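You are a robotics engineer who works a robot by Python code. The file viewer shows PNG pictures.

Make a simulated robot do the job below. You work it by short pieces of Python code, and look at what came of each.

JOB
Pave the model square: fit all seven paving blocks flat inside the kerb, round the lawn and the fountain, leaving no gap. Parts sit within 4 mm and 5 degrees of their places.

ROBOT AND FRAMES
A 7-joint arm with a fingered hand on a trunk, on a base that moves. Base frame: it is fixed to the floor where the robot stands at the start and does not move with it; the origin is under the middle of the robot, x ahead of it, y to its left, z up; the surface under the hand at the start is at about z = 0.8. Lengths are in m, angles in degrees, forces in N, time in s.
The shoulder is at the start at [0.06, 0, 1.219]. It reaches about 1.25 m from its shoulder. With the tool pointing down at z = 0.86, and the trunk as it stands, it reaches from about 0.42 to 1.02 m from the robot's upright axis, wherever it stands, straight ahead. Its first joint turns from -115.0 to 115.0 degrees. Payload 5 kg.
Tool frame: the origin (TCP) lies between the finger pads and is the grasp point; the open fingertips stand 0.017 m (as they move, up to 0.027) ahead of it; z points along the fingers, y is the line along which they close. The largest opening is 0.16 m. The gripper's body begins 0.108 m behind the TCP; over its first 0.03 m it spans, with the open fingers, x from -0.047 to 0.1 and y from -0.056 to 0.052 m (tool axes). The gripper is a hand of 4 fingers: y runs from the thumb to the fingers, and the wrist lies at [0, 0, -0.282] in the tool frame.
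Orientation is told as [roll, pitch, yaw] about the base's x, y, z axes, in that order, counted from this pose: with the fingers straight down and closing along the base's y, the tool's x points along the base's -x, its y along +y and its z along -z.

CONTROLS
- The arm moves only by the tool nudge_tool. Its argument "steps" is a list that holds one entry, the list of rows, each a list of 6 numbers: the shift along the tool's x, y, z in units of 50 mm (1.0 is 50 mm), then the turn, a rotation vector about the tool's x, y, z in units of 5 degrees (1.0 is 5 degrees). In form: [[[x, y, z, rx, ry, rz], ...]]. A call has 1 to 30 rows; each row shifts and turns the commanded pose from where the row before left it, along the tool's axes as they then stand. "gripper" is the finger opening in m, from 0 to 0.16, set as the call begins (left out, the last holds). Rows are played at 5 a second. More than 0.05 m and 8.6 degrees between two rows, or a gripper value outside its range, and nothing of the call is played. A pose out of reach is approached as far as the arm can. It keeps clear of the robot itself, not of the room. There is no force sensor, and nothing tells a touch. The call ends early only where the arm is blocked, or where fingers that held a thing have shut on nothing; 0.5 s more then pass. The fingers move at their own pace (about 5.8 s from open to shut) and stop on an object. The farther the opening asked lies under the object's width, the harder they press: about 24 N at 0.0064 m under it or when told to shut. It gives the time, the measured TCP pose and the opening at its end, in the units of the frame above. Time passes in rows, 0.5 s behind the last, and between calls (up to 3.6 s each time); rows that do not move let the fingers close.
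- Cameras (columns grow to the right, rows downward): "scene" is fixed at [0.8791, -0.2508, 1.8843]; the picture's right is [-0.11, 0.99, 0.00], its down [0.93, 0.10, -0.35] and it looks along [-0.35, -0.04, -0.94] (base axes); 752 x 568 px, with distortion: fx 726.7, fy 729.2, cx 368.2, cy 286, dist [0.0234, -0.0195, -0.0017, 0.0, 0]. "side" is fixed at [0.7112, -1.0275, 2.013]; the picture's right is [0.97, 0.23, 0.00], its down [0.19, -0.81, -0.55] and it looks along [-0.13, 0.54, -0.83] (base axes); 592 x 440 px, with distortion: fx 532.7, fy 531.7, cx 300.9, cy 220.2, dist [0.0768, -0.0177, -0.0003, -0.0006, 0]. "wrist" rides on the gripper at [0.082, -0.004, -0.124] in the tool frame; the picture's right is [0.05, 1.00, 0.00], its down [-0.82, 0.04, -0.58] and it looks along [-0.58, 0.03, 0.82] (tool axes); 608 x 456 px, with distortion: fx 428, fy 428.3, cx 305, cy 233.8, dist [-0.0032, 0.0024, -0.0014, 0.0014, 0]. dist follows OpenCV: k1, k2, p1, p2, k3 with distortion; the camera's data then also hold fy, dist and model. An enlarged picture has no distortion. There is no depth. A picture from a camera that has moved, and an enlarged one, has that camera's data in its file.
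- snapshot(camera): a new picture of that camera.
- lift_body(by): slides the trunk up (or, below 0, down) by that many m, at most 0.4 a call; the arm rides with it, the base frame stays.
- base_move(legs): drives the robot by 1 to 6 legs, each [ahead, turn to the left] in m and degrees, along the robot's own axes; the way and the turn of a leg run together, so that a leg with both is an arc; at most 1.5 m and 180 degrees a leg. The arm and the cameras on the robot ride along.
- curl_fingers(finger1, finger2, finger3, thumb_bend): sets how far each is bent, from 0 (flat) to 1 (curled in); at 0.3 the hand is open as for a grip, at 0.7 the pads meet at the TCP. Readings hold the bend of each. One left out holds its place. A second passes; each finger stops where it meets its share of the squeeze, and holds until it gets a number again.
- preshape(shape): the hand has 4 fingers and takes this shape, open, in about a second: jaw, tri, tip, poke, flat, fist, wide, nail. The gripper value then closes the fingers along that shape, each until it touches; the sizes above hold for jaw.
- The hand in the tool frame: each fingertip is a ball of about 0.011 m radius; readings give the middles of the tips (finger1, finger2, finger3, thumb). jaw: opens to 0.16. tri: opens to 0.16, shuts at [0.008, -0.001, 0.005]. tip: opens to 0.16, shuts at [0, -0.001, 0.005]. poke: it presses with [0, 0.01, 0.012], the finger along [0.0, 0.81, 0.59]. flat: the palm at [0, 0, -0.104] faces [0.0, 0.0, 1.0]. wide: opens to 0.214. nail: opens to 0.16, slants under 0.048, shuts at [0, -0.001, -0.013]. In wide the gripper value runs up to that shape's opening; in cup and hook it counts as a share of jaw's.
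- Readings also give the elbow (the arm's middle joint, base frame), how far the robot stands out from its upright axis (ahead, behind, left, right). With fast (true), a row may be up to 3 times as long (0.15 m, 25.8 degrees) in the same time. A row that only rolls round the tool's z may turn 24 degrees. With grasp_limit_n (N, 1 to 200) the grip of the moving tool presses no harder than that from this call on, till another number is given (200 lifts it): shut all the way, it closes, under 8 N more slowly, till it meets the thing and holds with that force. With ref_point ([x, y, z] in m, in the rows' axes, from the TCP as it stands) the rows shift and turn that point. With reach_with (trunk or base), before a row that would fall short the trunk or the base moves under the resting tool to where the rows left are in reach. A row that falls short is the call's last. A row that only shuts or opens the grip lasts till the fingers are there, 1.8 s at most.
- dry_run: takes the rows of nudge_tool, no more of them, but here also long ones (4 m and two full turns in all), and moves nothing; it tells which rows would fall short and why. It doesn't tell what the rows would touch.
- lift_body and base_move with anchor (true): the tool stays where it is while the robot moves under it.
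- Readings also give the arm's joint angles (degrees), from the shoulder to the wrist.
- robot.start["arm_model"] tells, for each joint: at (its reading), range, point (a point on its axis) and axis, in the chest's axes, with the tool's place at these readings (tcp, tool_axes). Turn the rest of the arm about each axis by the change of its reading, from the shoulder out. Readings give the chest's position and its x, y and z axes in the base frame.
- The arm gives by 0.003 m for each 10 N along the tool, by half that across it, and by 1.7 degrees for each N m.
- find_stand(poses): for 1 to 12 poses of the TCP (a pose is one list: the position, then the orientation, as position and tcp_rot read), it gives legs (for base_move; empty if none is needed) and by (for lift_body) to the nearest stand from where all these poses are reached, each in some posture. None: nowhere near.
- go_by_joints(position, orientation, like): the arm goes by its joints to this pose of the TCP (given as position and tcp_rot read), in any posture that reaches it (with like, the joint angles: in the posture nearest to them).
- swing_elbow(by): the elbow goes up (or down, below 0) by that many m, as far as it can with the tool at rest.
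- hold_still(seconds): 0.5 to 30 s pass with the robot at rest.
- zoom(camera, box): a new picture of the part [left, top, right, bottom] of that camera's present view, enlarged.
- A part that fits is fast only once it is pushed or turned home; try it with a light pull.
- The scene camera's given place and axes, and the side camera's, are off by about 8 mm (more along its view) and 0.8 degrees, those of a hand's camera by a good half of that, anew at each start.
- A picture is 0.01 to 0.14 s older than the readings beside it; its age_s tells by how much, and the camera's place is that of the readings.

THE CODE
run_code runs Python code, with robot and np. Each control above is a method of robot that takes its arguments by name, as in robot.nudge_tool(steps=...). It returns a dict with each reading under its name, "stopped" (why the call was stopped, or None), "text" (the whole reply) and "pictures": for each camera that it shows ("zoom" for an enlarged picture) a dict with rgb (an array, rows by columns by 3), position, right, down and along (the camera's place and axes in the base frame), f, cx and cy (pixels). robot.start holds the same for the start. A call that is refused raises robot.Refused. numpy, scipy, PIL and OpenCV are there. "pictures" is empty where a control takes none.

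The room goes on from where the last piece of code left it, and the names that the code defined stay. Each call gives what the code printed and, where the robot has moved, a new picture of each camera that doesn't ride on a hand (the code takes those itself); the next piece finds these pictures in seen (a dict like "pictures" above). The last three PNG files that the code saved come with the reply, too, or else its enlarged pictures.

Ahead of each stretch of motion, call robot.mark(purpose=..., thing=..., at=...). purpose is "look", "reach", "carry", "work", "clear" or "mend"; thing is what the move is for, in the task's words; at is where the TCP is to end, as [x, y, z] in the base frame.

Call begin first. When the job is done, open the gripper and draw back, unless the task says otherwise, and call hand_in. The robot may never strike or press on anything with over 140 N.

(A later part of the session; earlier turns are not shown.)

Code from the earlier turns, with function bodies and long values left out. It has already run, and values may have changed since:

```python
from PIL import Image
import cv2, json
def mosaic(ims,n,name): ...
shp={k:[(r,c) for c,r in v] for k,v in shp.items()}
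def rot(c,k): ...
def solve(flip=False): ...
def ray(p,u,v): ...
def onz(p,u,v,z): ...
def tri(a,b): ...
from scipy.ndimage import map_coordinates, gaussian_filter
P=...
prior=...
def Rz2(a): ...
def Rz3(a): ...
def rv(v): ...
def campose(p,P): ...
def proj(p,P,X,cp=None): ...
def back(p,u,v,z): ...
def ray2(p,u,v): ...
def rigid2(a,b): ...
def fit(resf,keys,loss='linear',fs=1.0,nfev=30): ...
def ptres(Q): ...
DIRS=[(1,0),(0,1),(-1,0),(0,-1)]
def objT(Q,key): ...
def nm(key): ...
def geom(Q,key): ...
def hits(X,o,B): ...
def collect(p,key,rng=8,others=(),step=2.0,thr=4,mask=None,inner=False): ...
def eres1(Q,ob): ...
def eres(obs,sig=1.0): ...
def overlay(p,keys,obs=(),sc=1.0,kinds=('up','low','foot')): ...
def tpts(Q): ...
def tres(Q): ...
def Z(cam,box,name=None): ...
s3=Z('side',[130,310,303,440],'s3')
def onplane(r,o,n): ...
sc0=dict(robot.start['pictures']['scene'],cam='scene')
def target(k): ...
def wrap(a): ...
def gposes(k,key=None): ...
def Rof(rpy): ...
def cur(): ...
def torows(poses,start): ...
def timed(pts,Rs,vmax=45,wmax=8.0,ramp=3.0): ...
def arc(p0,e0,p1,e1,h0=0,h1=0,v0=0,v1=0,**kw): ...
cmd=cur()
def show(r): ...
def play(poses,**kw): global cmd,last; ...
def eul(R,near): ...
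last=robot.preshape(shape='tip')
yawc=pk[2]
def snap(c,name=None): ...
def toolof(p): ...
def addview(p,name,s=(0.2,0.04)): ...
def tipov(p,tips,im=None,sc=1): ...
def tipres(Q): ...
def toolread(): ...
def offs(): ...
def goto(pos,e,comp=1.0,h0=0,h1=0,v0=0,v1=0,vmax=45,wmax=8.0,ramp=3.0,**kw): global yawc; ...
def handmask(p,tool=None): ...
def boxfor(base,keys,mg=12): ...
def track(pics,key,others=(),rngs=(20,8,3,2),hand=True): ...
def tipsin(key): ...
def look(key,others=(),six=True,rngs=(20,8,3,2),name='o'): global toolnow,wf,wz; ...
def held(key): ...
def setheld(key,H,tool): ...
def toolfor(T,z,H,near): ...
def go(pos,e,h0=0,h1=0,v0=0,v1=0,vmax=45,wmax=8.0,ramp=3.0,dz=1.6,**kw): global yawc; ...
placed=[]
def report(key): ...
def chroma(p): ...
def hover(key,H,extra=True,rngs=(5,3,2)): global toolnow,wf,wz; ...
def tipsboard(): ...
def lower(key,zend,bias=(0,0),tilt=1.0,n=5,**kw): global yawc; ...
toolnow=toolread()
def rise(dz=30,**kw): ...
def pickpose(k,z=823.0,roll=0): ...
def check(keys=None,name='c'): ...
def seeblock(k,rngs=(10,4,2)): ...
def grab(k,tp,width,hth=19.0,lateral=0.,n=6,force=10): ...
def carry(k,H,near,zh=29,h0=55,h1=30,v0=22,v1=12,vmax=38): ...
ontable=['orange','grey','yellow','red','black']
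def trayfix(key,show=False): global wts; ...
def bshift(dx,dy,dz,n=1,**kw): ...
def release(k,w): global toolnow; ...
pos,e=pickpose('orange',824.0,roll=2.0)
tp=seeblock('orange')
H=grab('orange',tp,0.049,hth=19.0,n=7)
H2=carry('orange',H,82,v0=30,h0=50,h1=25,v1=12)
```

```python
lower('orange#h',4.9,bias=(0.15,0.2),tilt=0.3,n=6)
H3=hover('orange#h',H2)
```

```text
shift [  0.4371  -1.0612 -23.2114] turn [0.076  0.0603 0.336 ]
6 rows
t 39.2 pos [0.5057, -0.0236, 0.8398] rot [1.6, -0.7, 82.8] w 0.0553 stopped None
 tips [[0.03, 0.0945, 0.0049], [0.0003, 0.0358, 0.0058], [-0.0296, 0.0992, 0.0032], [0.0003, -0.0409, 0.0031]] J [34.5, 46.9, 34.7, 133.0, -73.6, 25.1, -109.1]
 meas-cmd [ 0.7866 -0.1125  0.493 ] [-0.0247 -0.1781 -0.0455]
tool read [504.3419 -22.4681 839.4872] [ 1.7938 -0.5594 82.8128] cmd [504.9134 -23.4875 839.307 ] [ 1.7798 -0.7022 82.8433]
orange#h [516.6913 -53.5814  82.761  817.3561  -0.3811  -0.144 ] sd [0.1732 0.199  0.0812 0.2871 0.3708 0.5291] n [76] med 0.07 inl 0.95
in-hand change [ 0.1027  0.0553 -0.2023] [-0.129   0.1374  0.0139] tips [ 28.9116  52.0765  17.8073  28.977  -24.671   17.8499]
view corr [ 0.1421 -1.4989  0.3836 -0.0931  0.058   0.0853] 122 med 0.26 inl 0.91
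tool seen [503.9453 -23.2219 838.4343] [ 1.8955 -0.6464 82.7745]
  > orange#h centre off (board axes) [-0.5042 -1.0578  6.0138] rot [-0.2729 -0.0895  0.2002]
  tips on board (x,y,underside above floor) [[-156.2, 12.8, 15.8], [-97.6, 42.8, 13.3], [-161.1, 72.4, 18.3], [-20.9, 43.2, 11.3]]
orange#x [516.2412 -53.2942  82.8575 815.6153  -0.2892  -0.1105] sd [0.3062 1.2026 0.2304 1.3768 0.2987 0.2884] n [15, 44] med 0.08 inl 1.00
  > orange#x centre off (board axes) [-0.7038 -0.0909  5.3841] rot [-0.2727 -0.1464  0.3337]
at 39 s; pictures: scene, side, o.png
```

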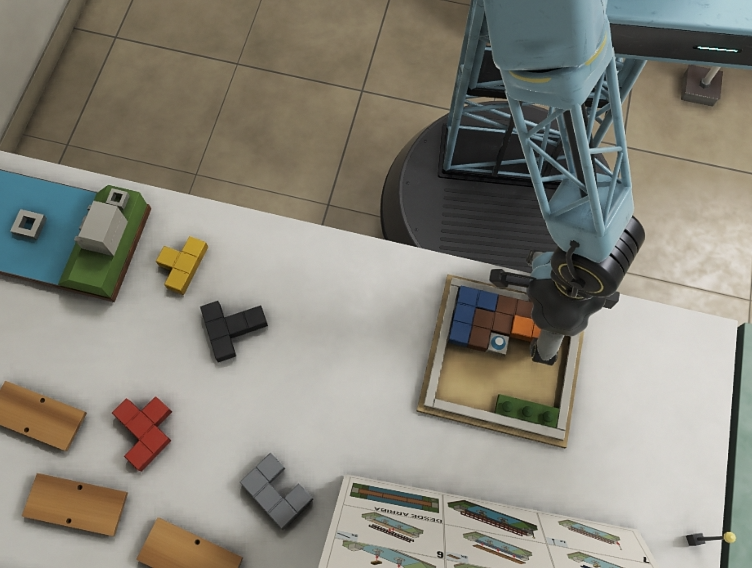

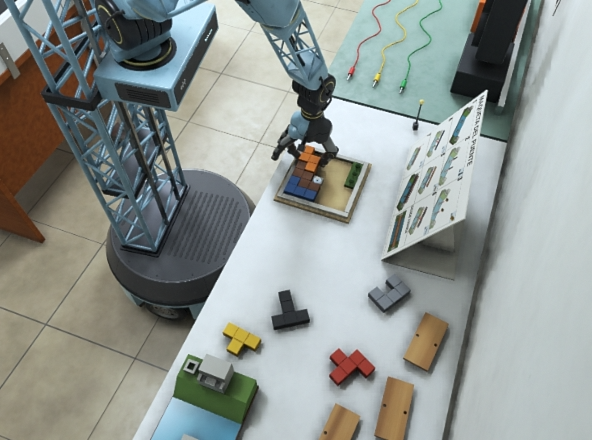

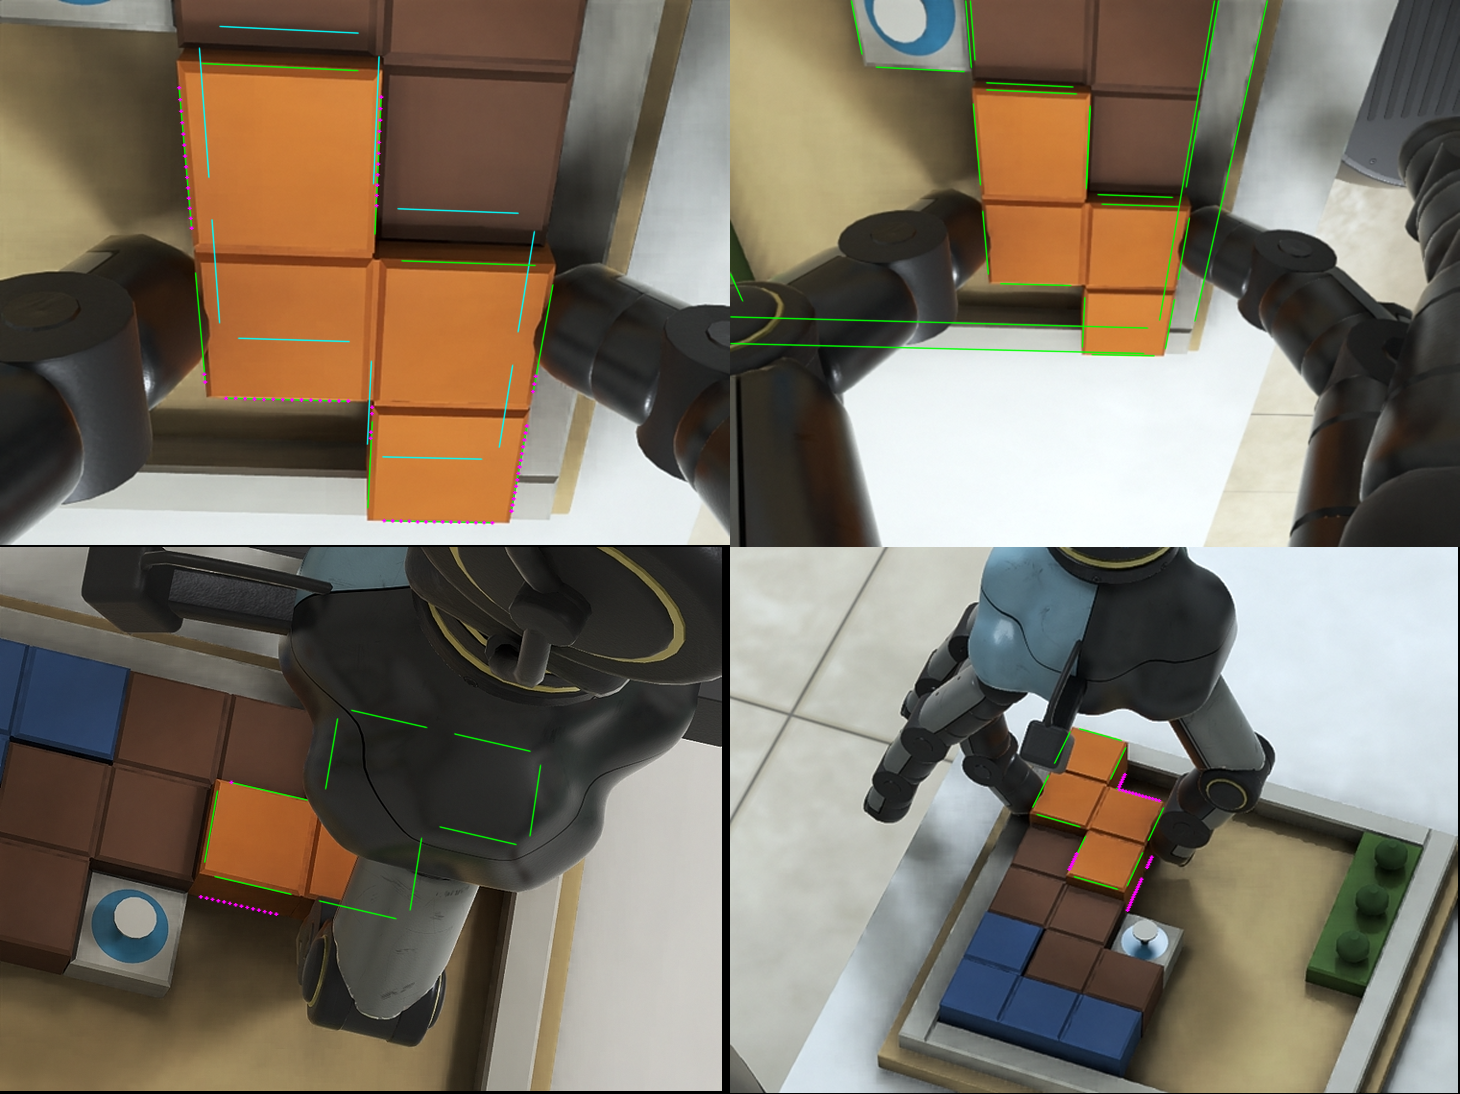

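```python
release('orange',0.070)
```

```text
1 rows
t 40.9 pos [0.5057, -0.0236, 0.8398] rot [1.6, -0.7, 82.8] w 0.0696 stopped None
 tips [[0.0301, 0.1207, -0.0105], [0.0, 0.0448, 0.0058], [-0.0301, 0.1239, -0.0142], [-0.0004, -0.0474, 0.0039]] J [34.4, 46.9, 34.7, 132.9, -73.7, 25.1, -109.1]
 meas-cmd [ 0.7866 -0.1125  0.493 ] [-0.0247 -0.1781 -0.0455]
[0.05, 0.53, 0.02, 0.53]
at 41 s; pictures: scene, side, o.png
```

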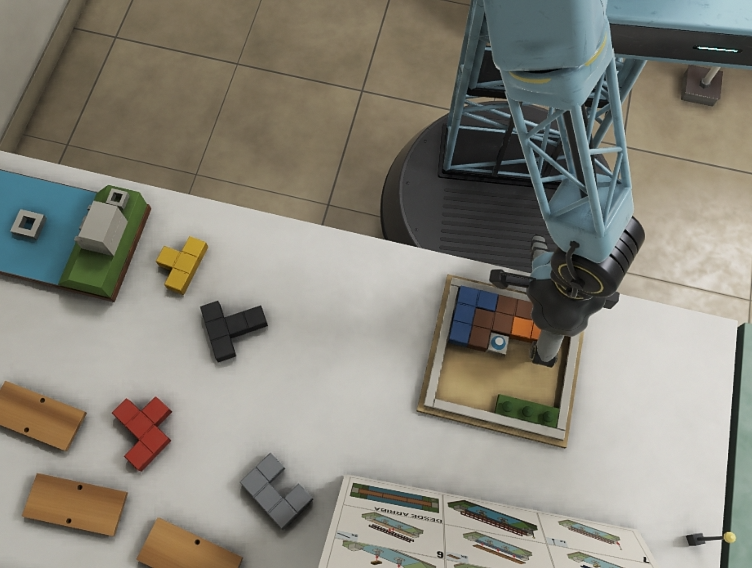

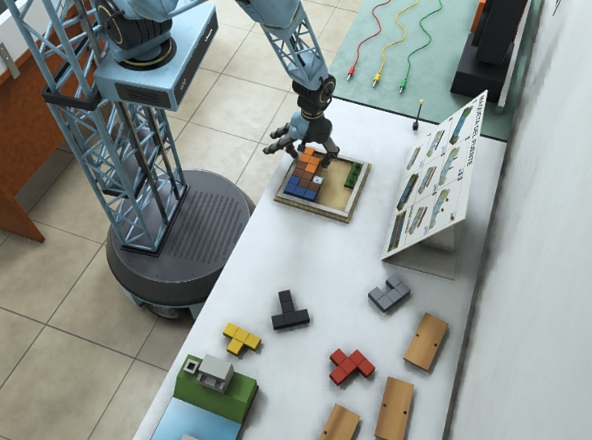

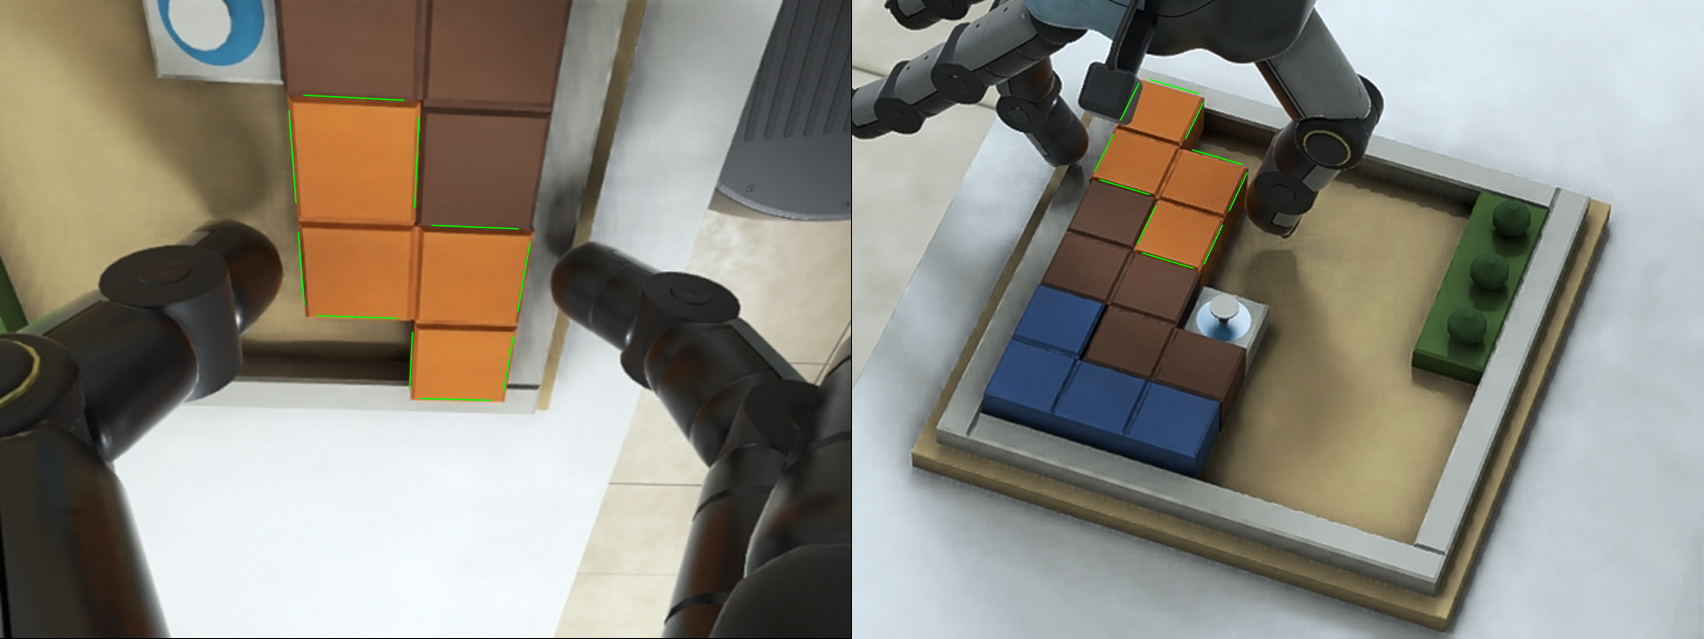

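```python
placed.append('orange@t')
print('abut',tri(ray2(s3,261,151),ray2(sc0,121,209))[0],tri(ray2(s3,348,183),ray2(sc0,105,242))[0])
pos,e=pickpose('yellow',824.0,roll=1.3)
robot.mark(purpose='reach',thing='yellow paving block',at=list(pos/1000))
go(pos,e,v0=25,h0=35,h1=55,v1=25,vmax=45,dz=0.5,gripper=0.108);print(last['bend'])
tp=seeblock('yellow');print(P['yellow'])
check()
```

```text
abut [ 424.5548 -672.0322  903.7595] [ 483.8252 -680.4107  909.7314]
18 rows
t 45.2 pos [0.4646, -0.5888, 0.8273] rot [1.3, 0.5, 75.3] w 0.1068 stopped None
 tips [[0.0295, 0.1218, -0.013], [-0.0002, 0.0643, 0.006], [-0.0307, 0.1258, -0.0156], [0.0006, -0.0655, 0.0043]] J [94.4, 78.2, 64.0, 92.7, -78.4, 65.4, -172.4]
 meas-cmd [-0.6128  1.1052  2.766 ] [-0.4835  0.1272  0.0818]
[0.02, 0.43, 0.01, 0.43]
tool [ 463.6521 -586.4619  826.7931] [ 1.5514  0.3845 75.3303]
yellow#h [ 431.258  -605.7778  -14.7363  800.6324   -0.0639    0.0216] sd [25.1828 95.7435  0.1     0.1814  0.1444  0.1456] n [50] med 0.17 inl 1.00
tips in block [[-38.0257  26.9914  21.9313]
 [ 91.7738  26.3323  20.1315]]
[ 431.4983 -605.8544  -14.7818]
brown@t [487.6314 -48.2678 262.6521] sd [0.0888 0.0889 0.1031] n [87, 80] med 0.10 inl 0.97
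  > brown@t centre off (board axes) [0.5597 1.3125 0.    ] rot [0.     0.     0.1283]
blue@t [ 479.3422 -108.0338  262.4809] sd [0.0793 0.0884 0.1203] n [124, 81] med 0.11 inl 0.80
  > blue@t centre off (board axes) [0.0198 0.9634 0.    ] rot [ 0.      0.     -0.0429]
orange@t [516.3091 -54.4098  82.7267] sd [0.0735 0.0937 0.1007] n [100, 92] med 0.10 inl 1.00
  > orange@t centre off (board axes) [-0.4232 -1.1532  0.    ] rot [0.     0.     0.2029]
at 45 s; pictures: scene, side, o.png, c.png
```

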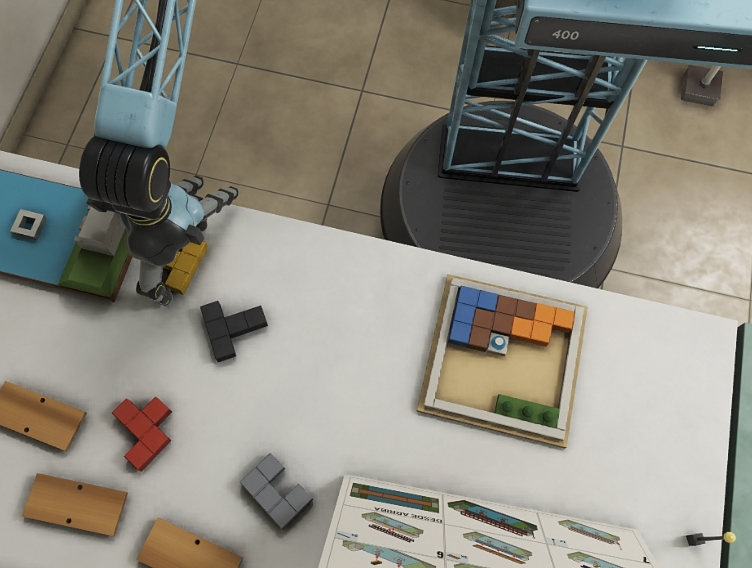

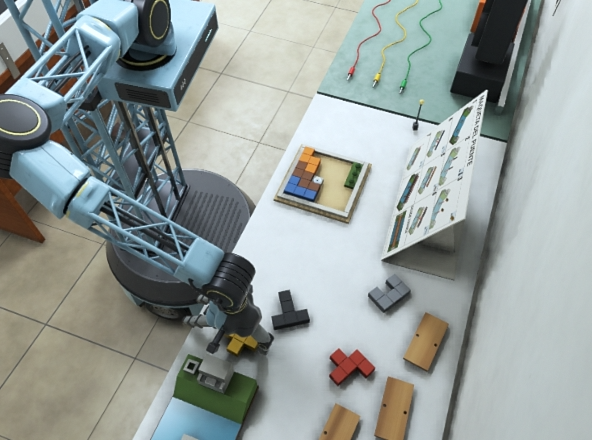

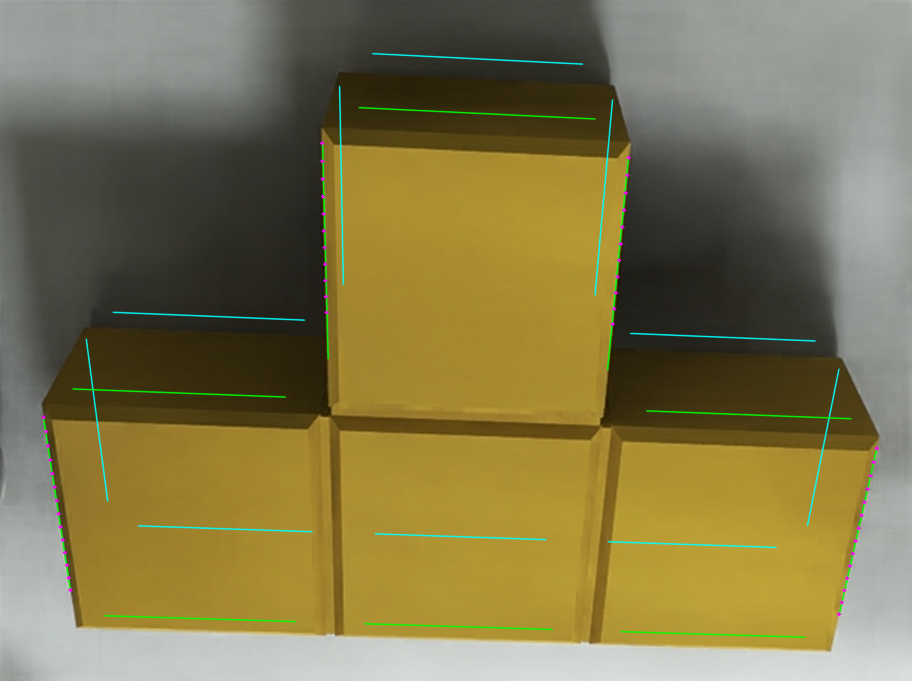

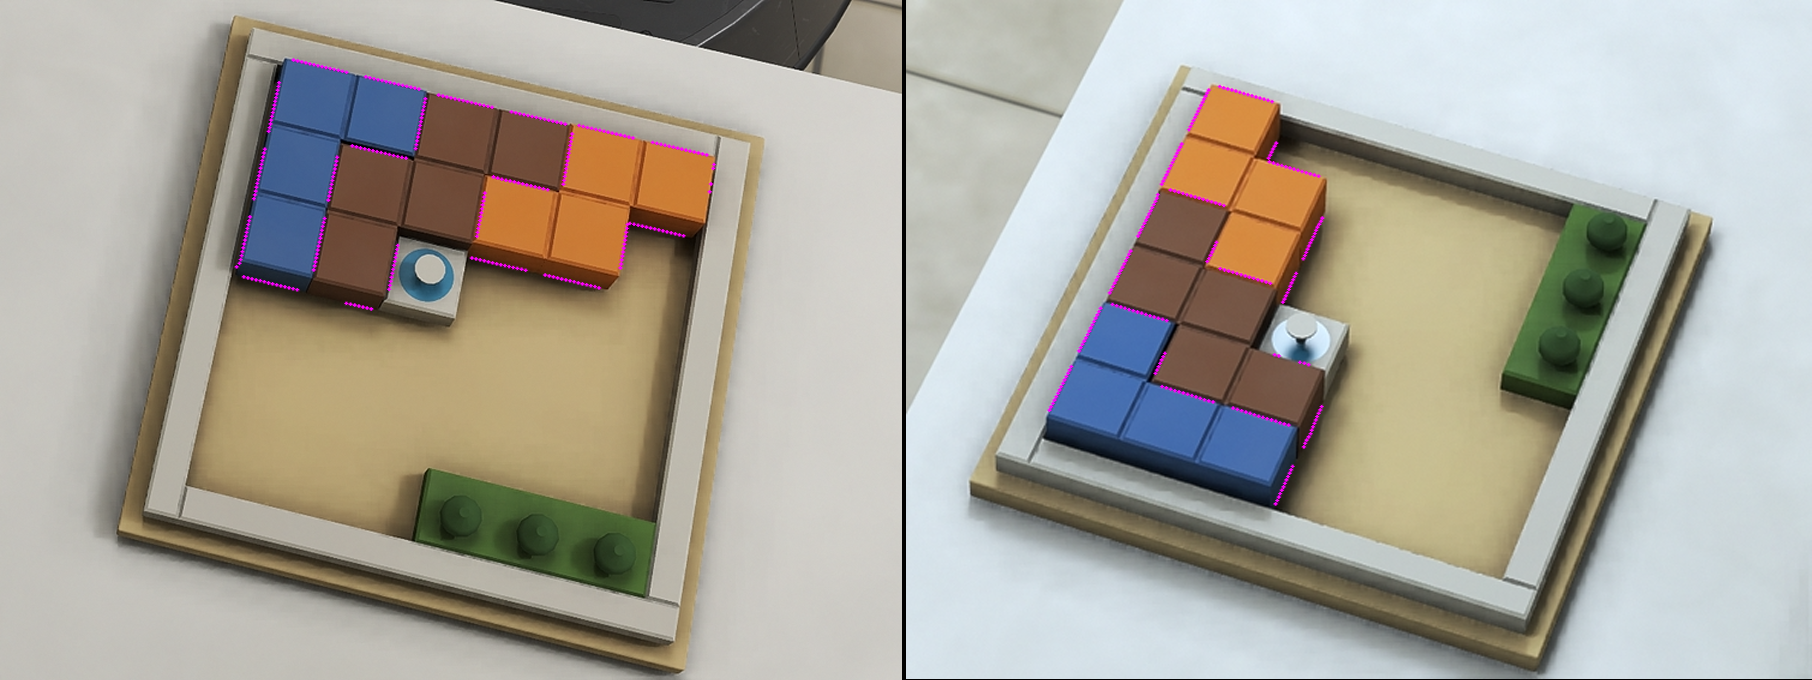

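```python
from scipy.optimize import minimize
def edgepts(p,key,others,mask):
    n=nm(key);pp,g,h,c,cb=P['blk'];R,t=objT(P,key);cp=campose(p,P);o=R.T@(cp[0]-t);X=[];T=[];O=[]
    s=np.linspace(-10,10,9)[:,None]
    for cell in shp[n]:
        for d in DIRS:
            d3=np.r_[d,0.];t3=np.array([-d[1],d[0],0.]);c3=np.r_[np.array(cell)*pp,0]
            inner=(cell[0]+d[0],cell[1]+d[1]) in shp[n]
            L=[(pp/2-c-0.15,h),(pp/2,h-c)] if inner else [(pp/2-g-c,h),(pp/2-g,h-c),(pp/2-g,cb)]
            if inner and sum(d)<0: L=L[:1]
            for r,z in L:
                X.append(c3+d3*r+[0,0,z]+s*t3);T.append(np.tile(t3,(9,1)));O.append(np.tile(d3*(0 if inner else 0.15)+[0,0,0.15],(9,1)))
    X,T,O=map(np.concatenate,(X,T,O));ok=~hits(X+O,o,geom(P,key)[4])[0];Xw=X@R.T+t
    for k2 in others:
        if k2!=key:
            R2,t2=objT(P,k2);B=geom(P,k2)[4];ok&=~hits((Xw+[0,0,1.0]-t2)@R2,R2.T@(cp[0]-t2),B)[0]
            B=B+np.array([[-2,-2,0],[2,2,0]]);ok&=~(hits((Xw+[0,0,1.0]-t2)@R2,R2.T@(cp[0]-t2),B)[0]&(X[:,2]<5))
    q=proj(p,P,Xw,cp);H_,W_=p['rgb'].shape[:2];ok&=(q[:,0]>6)&(q[:,0]<W_-7)&(q[:,1]>6)&(q[:,1]<H_-7)
    if mask is not None:
        qi=np.clip(q.astype(int),0,[W_-1,H_-1]);ok&=~mask[qi[:,1],qi[:,0]]
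    tv=proj(p,P,Xw+T@R.T,cp)-q;tv/=np.linalg.norm(tv,axis=1,keepdims=True)
    if 'gx' not in p:
        im=np.log(p['rgb'].astype(np.float32)+15);p['gx']=gaussian_filter(im,(1.0,1.0,0),order=(0,1,0));p['gy']=gaussian_filter(im,(1.0,1.0,0),order=(1,0,0))
    return X[ok],np.c_[-tv[ok,1],tv[ok,0]]
def gscore(p,q,nv):
    if len(q)==0: return 0.
    m=q.astype(np.float32)[None];gx=cv2.remap(p['gx'],m,None,cv2.INTER_LINEAR)[0];gy=cv2.remap(p['gy'],m,None,cv2.INTER_LINEAR)[0]
    g=np.linalg.norm(gx*nv[:,:1]+gy*nv[:,1:],axis=1);return float((g/(g+0.08)).sum())
def gradfit(pics,key,others,hand=True,span=2.5,zfree=False):
    D=[(p,campose(p,P))+edgepts(p,key,others,handmask(p) if hand else None) for p in pics]
    R,t=objT(P,key);c=np.r_[np.mean(shp[nm(key)],0)*P['blk'][0],0]
    def pose(x):
        S=rv([x[4],x[5],x[2]]) if len(x)>3 else Rz3(x[2]);return R@S,t+R@(c-S@c+[x[0],x[1],x[3] if len(x)>3 else 0])
    def f(x):
        R2,t2=pose(x);return -sum(gscore(p,proj(p,P,X@R2.T+t2,cp),nv) for p,cp,X,nv in D)
    g=np.arange(-span,span+.01,0.25);x0=min(([a,b,0.] for a in g for b in g),key=f);n=6 if zfree else 3;x0=np.r_[x0,[0]*(n-3)]
    for _ in range(2):
        s=minimize(f,x0,method='Nelder-Mead',options=dict(initial_simplex=np.r_[[x0],x0+np.eye(n)*0.3],xatol=.01,fatol=.01,maxfev=1500));x0=s.x
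    R2,t2=pose(s.x);N=[len(d[2]) for d in D]
    if zfree: print('   6dof change',s.x)
    else: P[key]=P[key].copy();P[key][:3]=[t2[0],t2[1],P[key][2]+s.x[2]]
    return -s.fun/max(1,sum(N)),N
def check(keys=None,name='c'):
    pics=[Z('scene',[410,270,600,450]),Z('side',[270,135,380,225])]
    for k in keys or placed:
        P[k]=target(nm(k));q=gradfit(pics,k,placed+['tray']);print('score %.2f'%q[0],q[1],end='');report(k)
    mosaic([overlay(pics[0],placed,(),1.2,kinds=('up',)),overlay(pics[1],[],(),1.53)],2,name)
check()
tp=seeblock('yellow',rngs=(22,10,4,2))
```

```text
score 0.69 [333, 331]  > brown@t centre off (board axes) [ 0.5013 -0.1009  0.    ] rot [0.     0.     0.1626]
score 0.69 [270, 269]  > blue@t centre off (board axes) [0.0525 0.7884 0.    ] rot [ 0.      0.     -0.1084]
score 0.68 [288, 281]  > orange@t centre off (board axes) [-0.3537 -1.1683  0.    ] rot [0.     0.     0.1233]
tool [ 463.6521 -586.4619  826.7931] [ 1.5514  0.3845 75.3303]
yellow#h [ 431.7544 -603.7896  -14.7853  800.5324   -0.0591    0.0556] sd [0.0321 0.0601 0.0555 0.117  0.1382 0.0942] n [134] med 0.17 inl 1.00
tips in block [[-38.0345  24.9081  22.0079]
 [ 91.7666  24.3602  20.2855]]
at 45 s; pictures: c.png, o.png
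```

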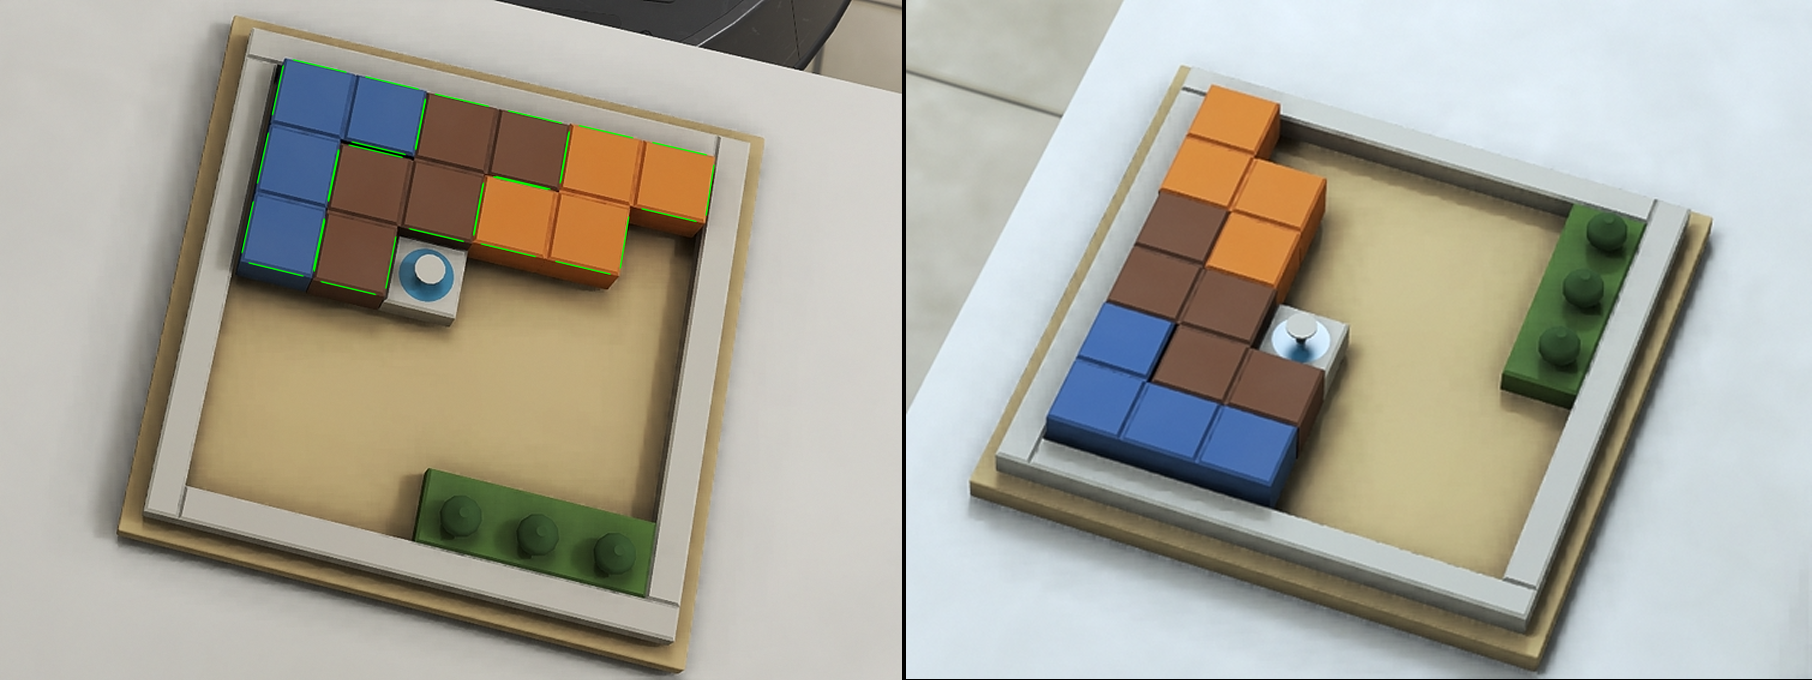

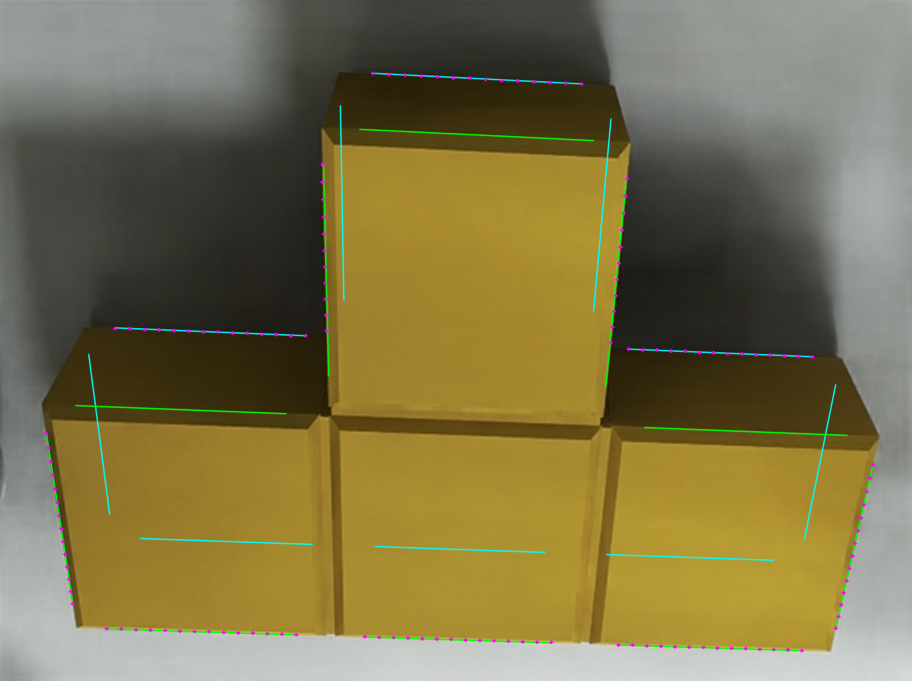

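```python
def grab(k,tp,width,hth=19.0,lateral=0.,along=0.,n=6,force=10):
    d=np.array([0,0,hth-tp[:,2].max()])+(cmd[1][:,0]*lateral+cmd[1][:,1]*along)*[1,1,0];print('settle',d)
    if np.linalg.norm(d)<0.8: play([cmd],gripper=width,grasp_limit_n=force)
    else: play([(cmd[0]+d,cmd[1])]*n,gripper=width,grasp_limit_n=force)
    print(last['bend']);look(k+'#h',rngs=(20,8,3,2));return held(k+'#h')
H=grab('yellow',tp,0.079,hth=19.5,along=-2.2,n=6)
```

```text
settle [ 2.1266 -0.5612 -2.5079]
6 rows
t 46.9 pos [0.466, -0.5899, 0.8242] rot [1.3, 0.5, 75.3] w 0.0829 stopped None
 tips [[0.0301, 0.106, -0.0008], [-0.0004, 0.0489, 0.0057], [-0.031, 0.1082, -0.002], [0.0001, -0.0583, 0.0042]] J [94.0, 78.5, 63.8, 92.2, -78.5, 65.2, -172.5]
 meas-cmd [-1.3394  0.5664  2.1739] [-0.4835  0.1272  0.0818]
[0.18, 0.51, 0.16, 0.48]
tool [ 467.514  -588.9978  823.3195] [ 1.5528  0.3661 75.4333]
Traceback (most recent call last):
  File "code36", line 6, in grab
    print(last['bend']);look(k+'#h',rngs=(20,8,3,2));return held(k+'#h')
                        ~~~~^^^^^^^^^^^^^^^^^^^^^^^^
  File "code16", line 7, in look
    ob=track([wz],key,others,rngs);print('tips in block',tipsin(key))
  File "code15", line 28, in track
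    sd=fit(eres(ob),[key],loss='c',fs=max(0.7,rng/5),nfev=15)
  File "code6", line 65, in fit
    s=least_squares(lambda d:f(x0+d),np.zeros(len(x0)),method='lm',diff_step=None,max_nfev=nfev*(len(x0)+1))
ValueError: Method 'lm' doesn't work when the number of residuals is less than the number of variables.
at 47 s; pictures: scene, side, 191_zoom.png
```

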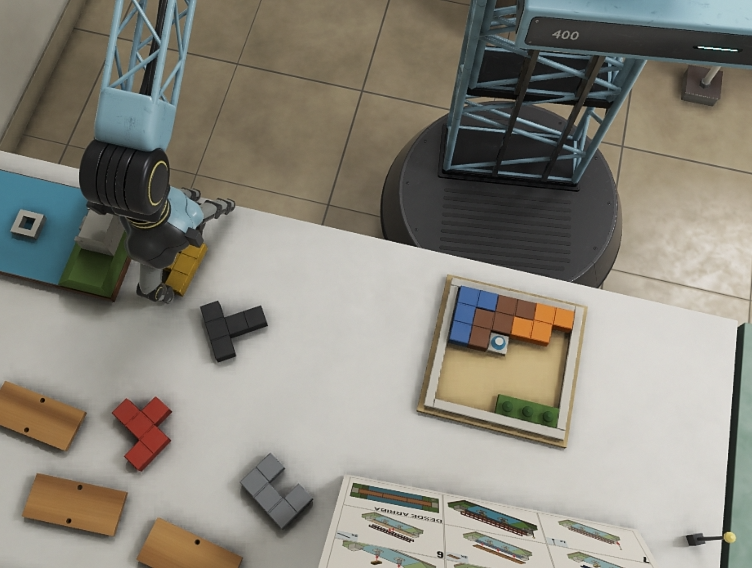

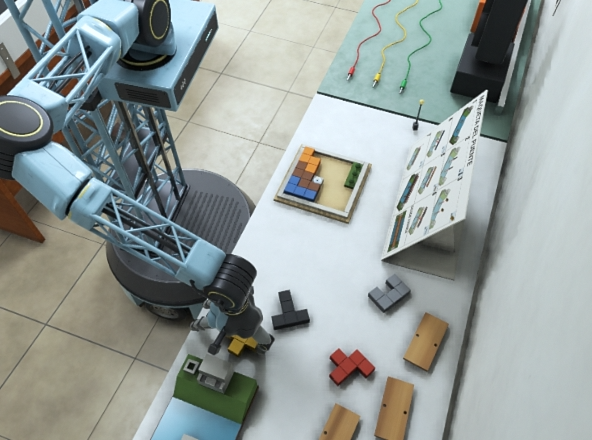

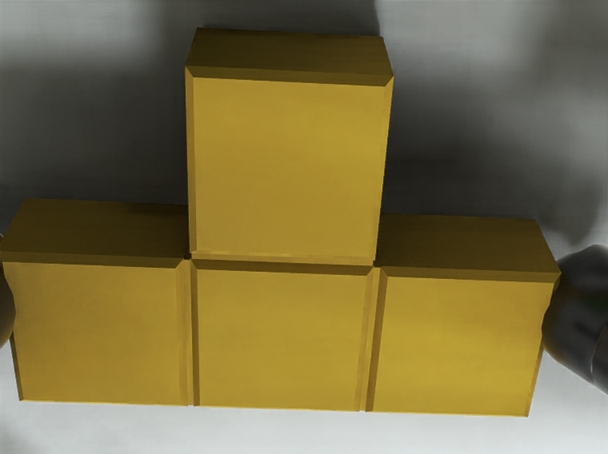

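```python
def seeblock(k,rngs=(4,2)):
    global toolnow,wz,wf
    key=k+'#h';P[key]=np.r_[P[k],P['z0'],0,0]
    wf=snap('wrist');toolnow=toolof(wf);print('tool',toolnow[0],eul(toolnow[1],yawc))
    print(gradfit([wf],key,[],span=7))
    wz=Z('wrist',boxfor(wf,[key]));prior[key]=(P[key].copy(),np.array([9,9,9,9,.25,.25]))
    ob=track([wz],key,(),rngs);del prior[key];print('tips in block',tipsin(key),'com',np.mean(shp[k],0)*30)
    Image.fromarray(overlay(wz,[key],ob,1.3)).save('o.png');return tipsin(key)
def grab(k,tp,width,hth=19.0,lateral=0.,along=0.,n=6,force=10):
    d=np.array([0,0,hth-tp[:,2].max()])+(cmd[1][:,0]*lateral+cmd[1][:,1]*along)*[1,1,0];print('settle',d)
    if np.linalg.norm(d)<0.8: play([cmd],gripper=width,grasp_limit_n=force)
    else: play([(cmd[0]+d,cmd[1])]*n,gripper=width,grasp_limit_n=force)
    print(last['bend']);seeblock(k);return held(k+'#h')
tp=seeblock('yellow');H=held('yellow#h')
```

```text
tool [ 467.514  -588.9978  823.3195] [ 1.5528  0.3661 75.4333]
(np.float64(0.6391508507797447), [264])
yellow#h [ 435.8923 -605.7741  -14.7684  800.352    -0.1445    0.0621] sd [0.0464 0.0764 0.0636 0.1679 0.2127 0.1186] n [116] med 0.22 inl 1.00
tips in block [[-22.7445  24.4317  18.6494]
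 [ 84.4584  24.3038  17.2901]] com [30.  22.5]
at 47 s; pictures: o.png
```

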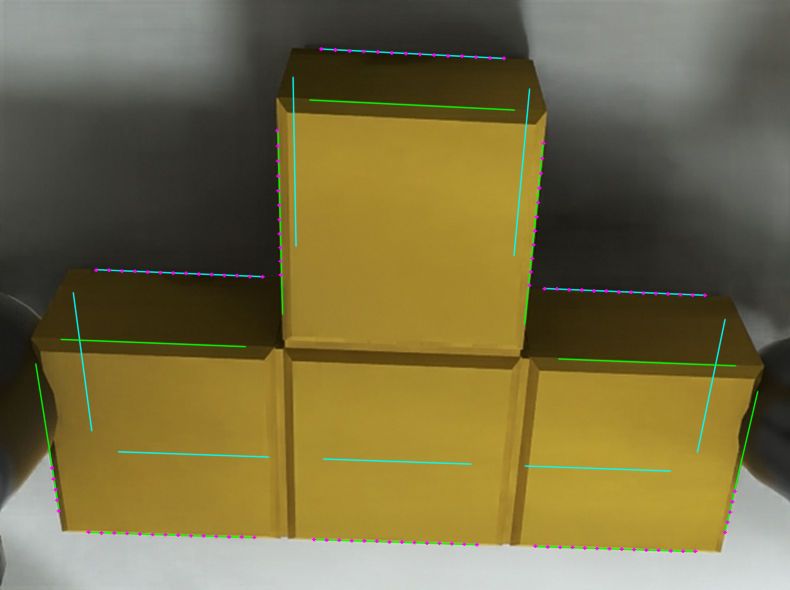

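```python
ontable.remove('yellow')
H2=carry('yellow',H,-7,zh=18,v0=30,h0=55,h1=45,v1=22,vmax=42)
```

```text
[604.722  -30.8466 851.0938] [ 1.5291  0.2107 -7.2746]
19 rows
t 51.2 pos [0.6035, -0.0302, 0.853] rot [1.5, 0.0, -7.1] w 0.0959 stopped None
 tips [[0.0304, 0.094, 0.0045], [-0.0004, 0.0489, 0.0057], [-0.0305, 0.0948, 0.0033], [0.0001, -0.0583, 0.0042]] J [53.2, 69.0, 63.5, 120.7, -82.8, 56.0, -22.5]
 meas-cmd [-1.222   0.6466  0.9062] [-0.0552 -0.2054  0.1747]
[0.27, 0.51, 0.26, 0.43]
tool read [605.8913 -30.3196 851.8007] [ 1.5249  0.0277 -7.226 ] cmd [604.722  -30.8466 852.0938] [ 1.5291  0.2107 -7.2746]
yellow#h [585.1291  -1.3779 -97.4107 829.3976  -1.2387   0.5671] sd [0.1003 0.0426 0.0593 0.2426 0.1195 0.3641] n [115] med 0.09 inl 1.00
in-hand change [ 0.1841 -0.255  -0.7266] [1.296  0.5901 0.0016] tips [-22.5965  24.4326  18.6965  84.5481  24.2956  14.9078]
view corr [-0.2586  0.1369 -0.0572  0.3144  0.1066 -0.0024] 102 med 0.14 inl 0.89
tool seen [605.2656 -30.2429 851.4862] [ 1.5943  0.3446 -7.1551]
  > yellow#h centre off (board axes) [ 0.2492  0.4276 19.5626] rot [-1.234   0.7182  0.14  ]
  tips on board (x,y,underside above floor) [[8.8, 143.4, 29.2], [39.8, 98.5, 26.6], [69.7, 144.5, 30.1], [39.9, -8.7, 23.0]]
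yellow#x [583.7907  -1.241  -97.4162 830.28    -1.142    0.8338] sd [0.218  0.2523 0.1687 1.0085 0.297  0.2974] n [19, 49] med 0.06 inl 1.00
  > yellow#x centre off (board axes) [-0.3514  0.367  20.6129] rot [-1.2404  0.6788  0.06  ]
at 51 s; pictures: scene, side, o.png
```

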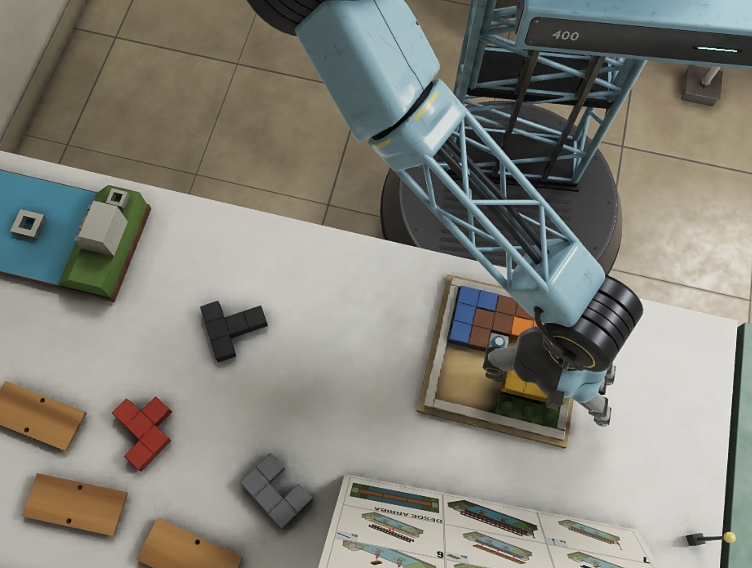

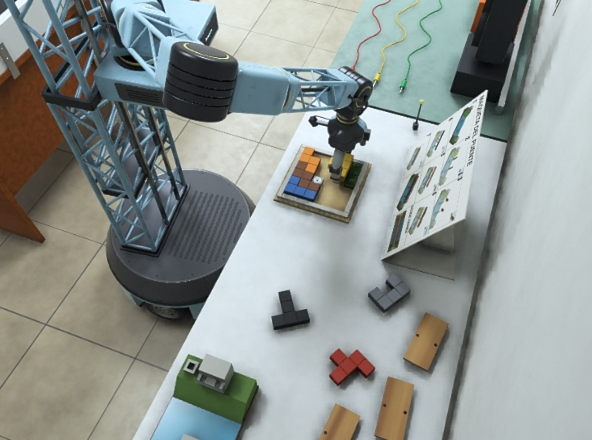

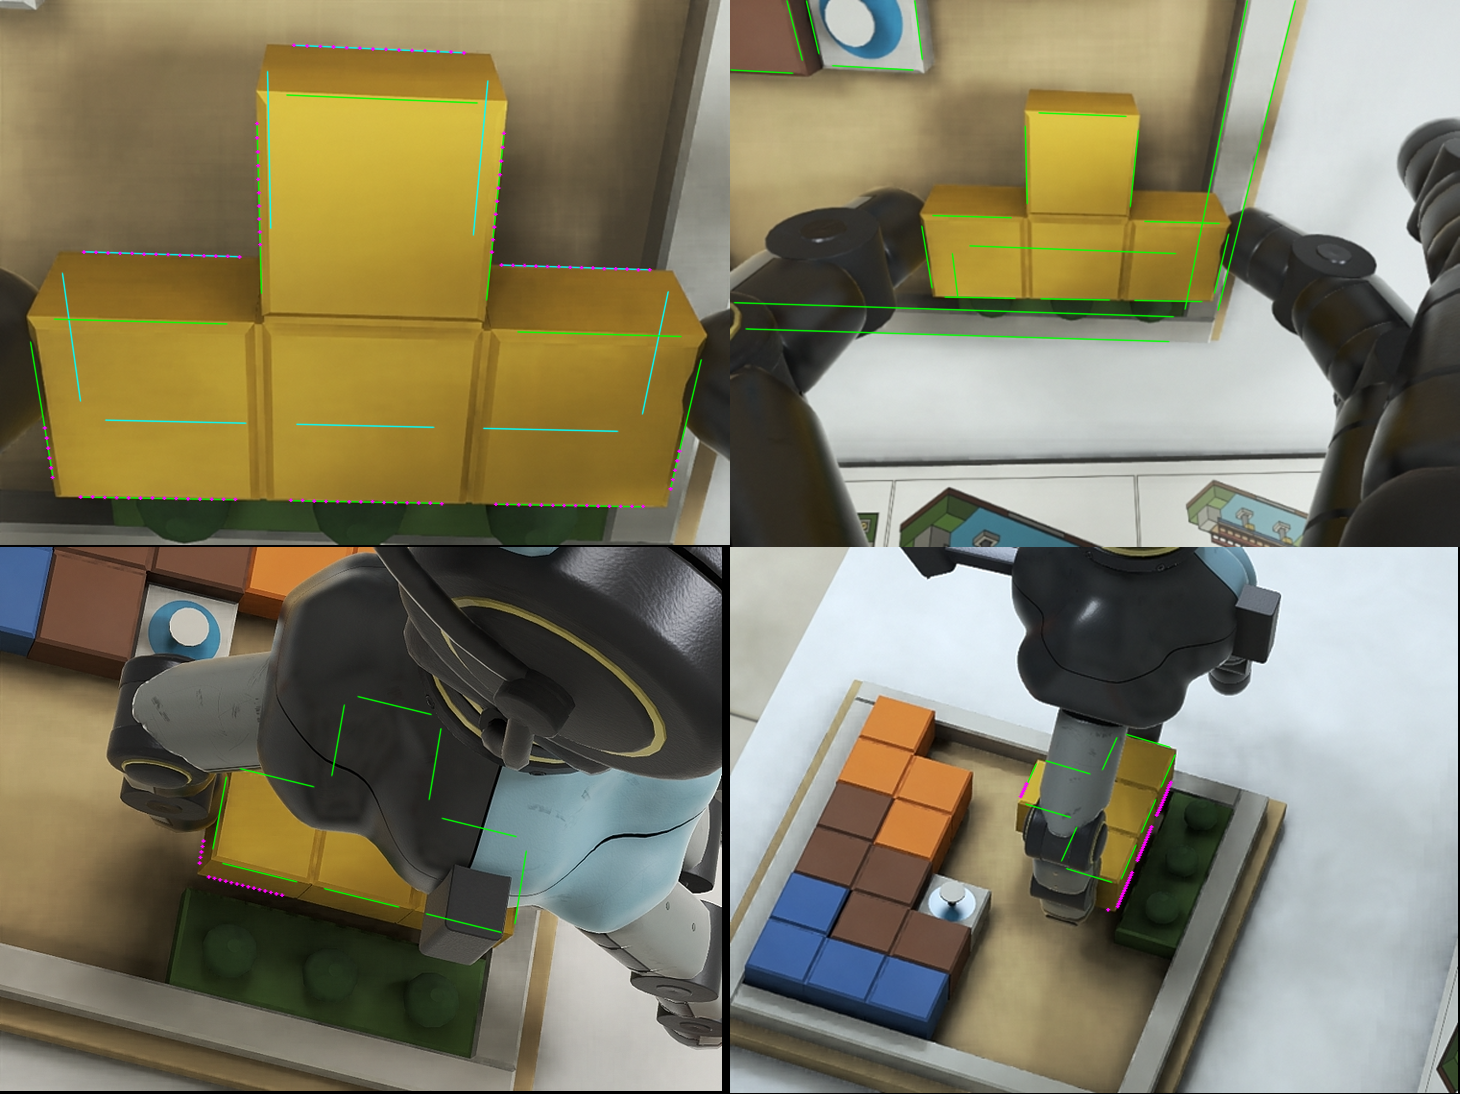

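```python
lower('yellow#h',3.8,bias=(0.6,0.1),tilt=1.0,n=5)
H3=hover('yellow#h',H2)
```

```text
shift [ -0.0203  -0.8084 -15.6597] turn [ 1.13   -0.8726 -0.14  ]
5 rows
t 52.4 pos [0.6042, -0.033, 0.8372] rot [2.6, -0.7, -7.4] w 0.0959 stopped None
 tips [[0.0304, 0.094, 0.0045], [-0.0004, 0.0489, 0.0057], [-0.0305, 0.0948, 0.0033], [0.0001, -0.0583, 0.0042]] J [53.6, 70.0, 62.2, 120.8, -84.7, 53.9, -22.3]
 meas-cmd [-0.5017 -1.345   0.7659] [-0.1845 -0.1673  0.0161]
tool read [604.5394 -32.5105 836.4365] [ 2.7017 -0.6347 -7.1938] cmd [604.7017 -31.655  836.4341] [ 2.7614 -0.5103 -7.4179]
yellow#h [584.08    -3.1151 -97.385  814.3725  -0.0659  -0.269 ] sd [0.1055 0.042  0.0615 0.2457 0.122  0.3712] n [114] med 0.13 inl 1.00
in-hand change [-0.0045  0.0504 -0.0747] [-0.0917 -0.0199  0.0093] tips [-22.5837  24.4311  18.575   84.5669  24.3109  14.9581]
view corr [ 0.9487 -0.838  -0.7321 -0.0757 -0.0265 -0.0246] 152 med 0.23 inl 0.92
tool seen [603.6672 -31.5787 836.6825] [ 2.6698 -0.7124 -7.1923]
  > yellow#h centre off (board axes) [-0.7632 -0.647   4.6927] rot [-0.0621 -0.353   0.0923]
  tips on board (x,y,underside above floor) [[7.4, 141.9, 15.6], [38.5, 97.0, 12.7], [68.3, 142.9, 17.6], [38.6, -10.1, 7.1]]
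yellow#x [583.3463  -2.285  -97.4002 814.9036  -0.1124  -0.3439] sd [0.2536 0.2358 0.2697 0.8884 0.297  0.2996] n [6, 39] med 0.05 inl 0.96
  > yellow#x centre off (board axes) [-0.6507 -0.7237  5.0286] rot [-0.0669 -0.3555  0.0759]
at 52 s; pictures: scene, side, o.png
```

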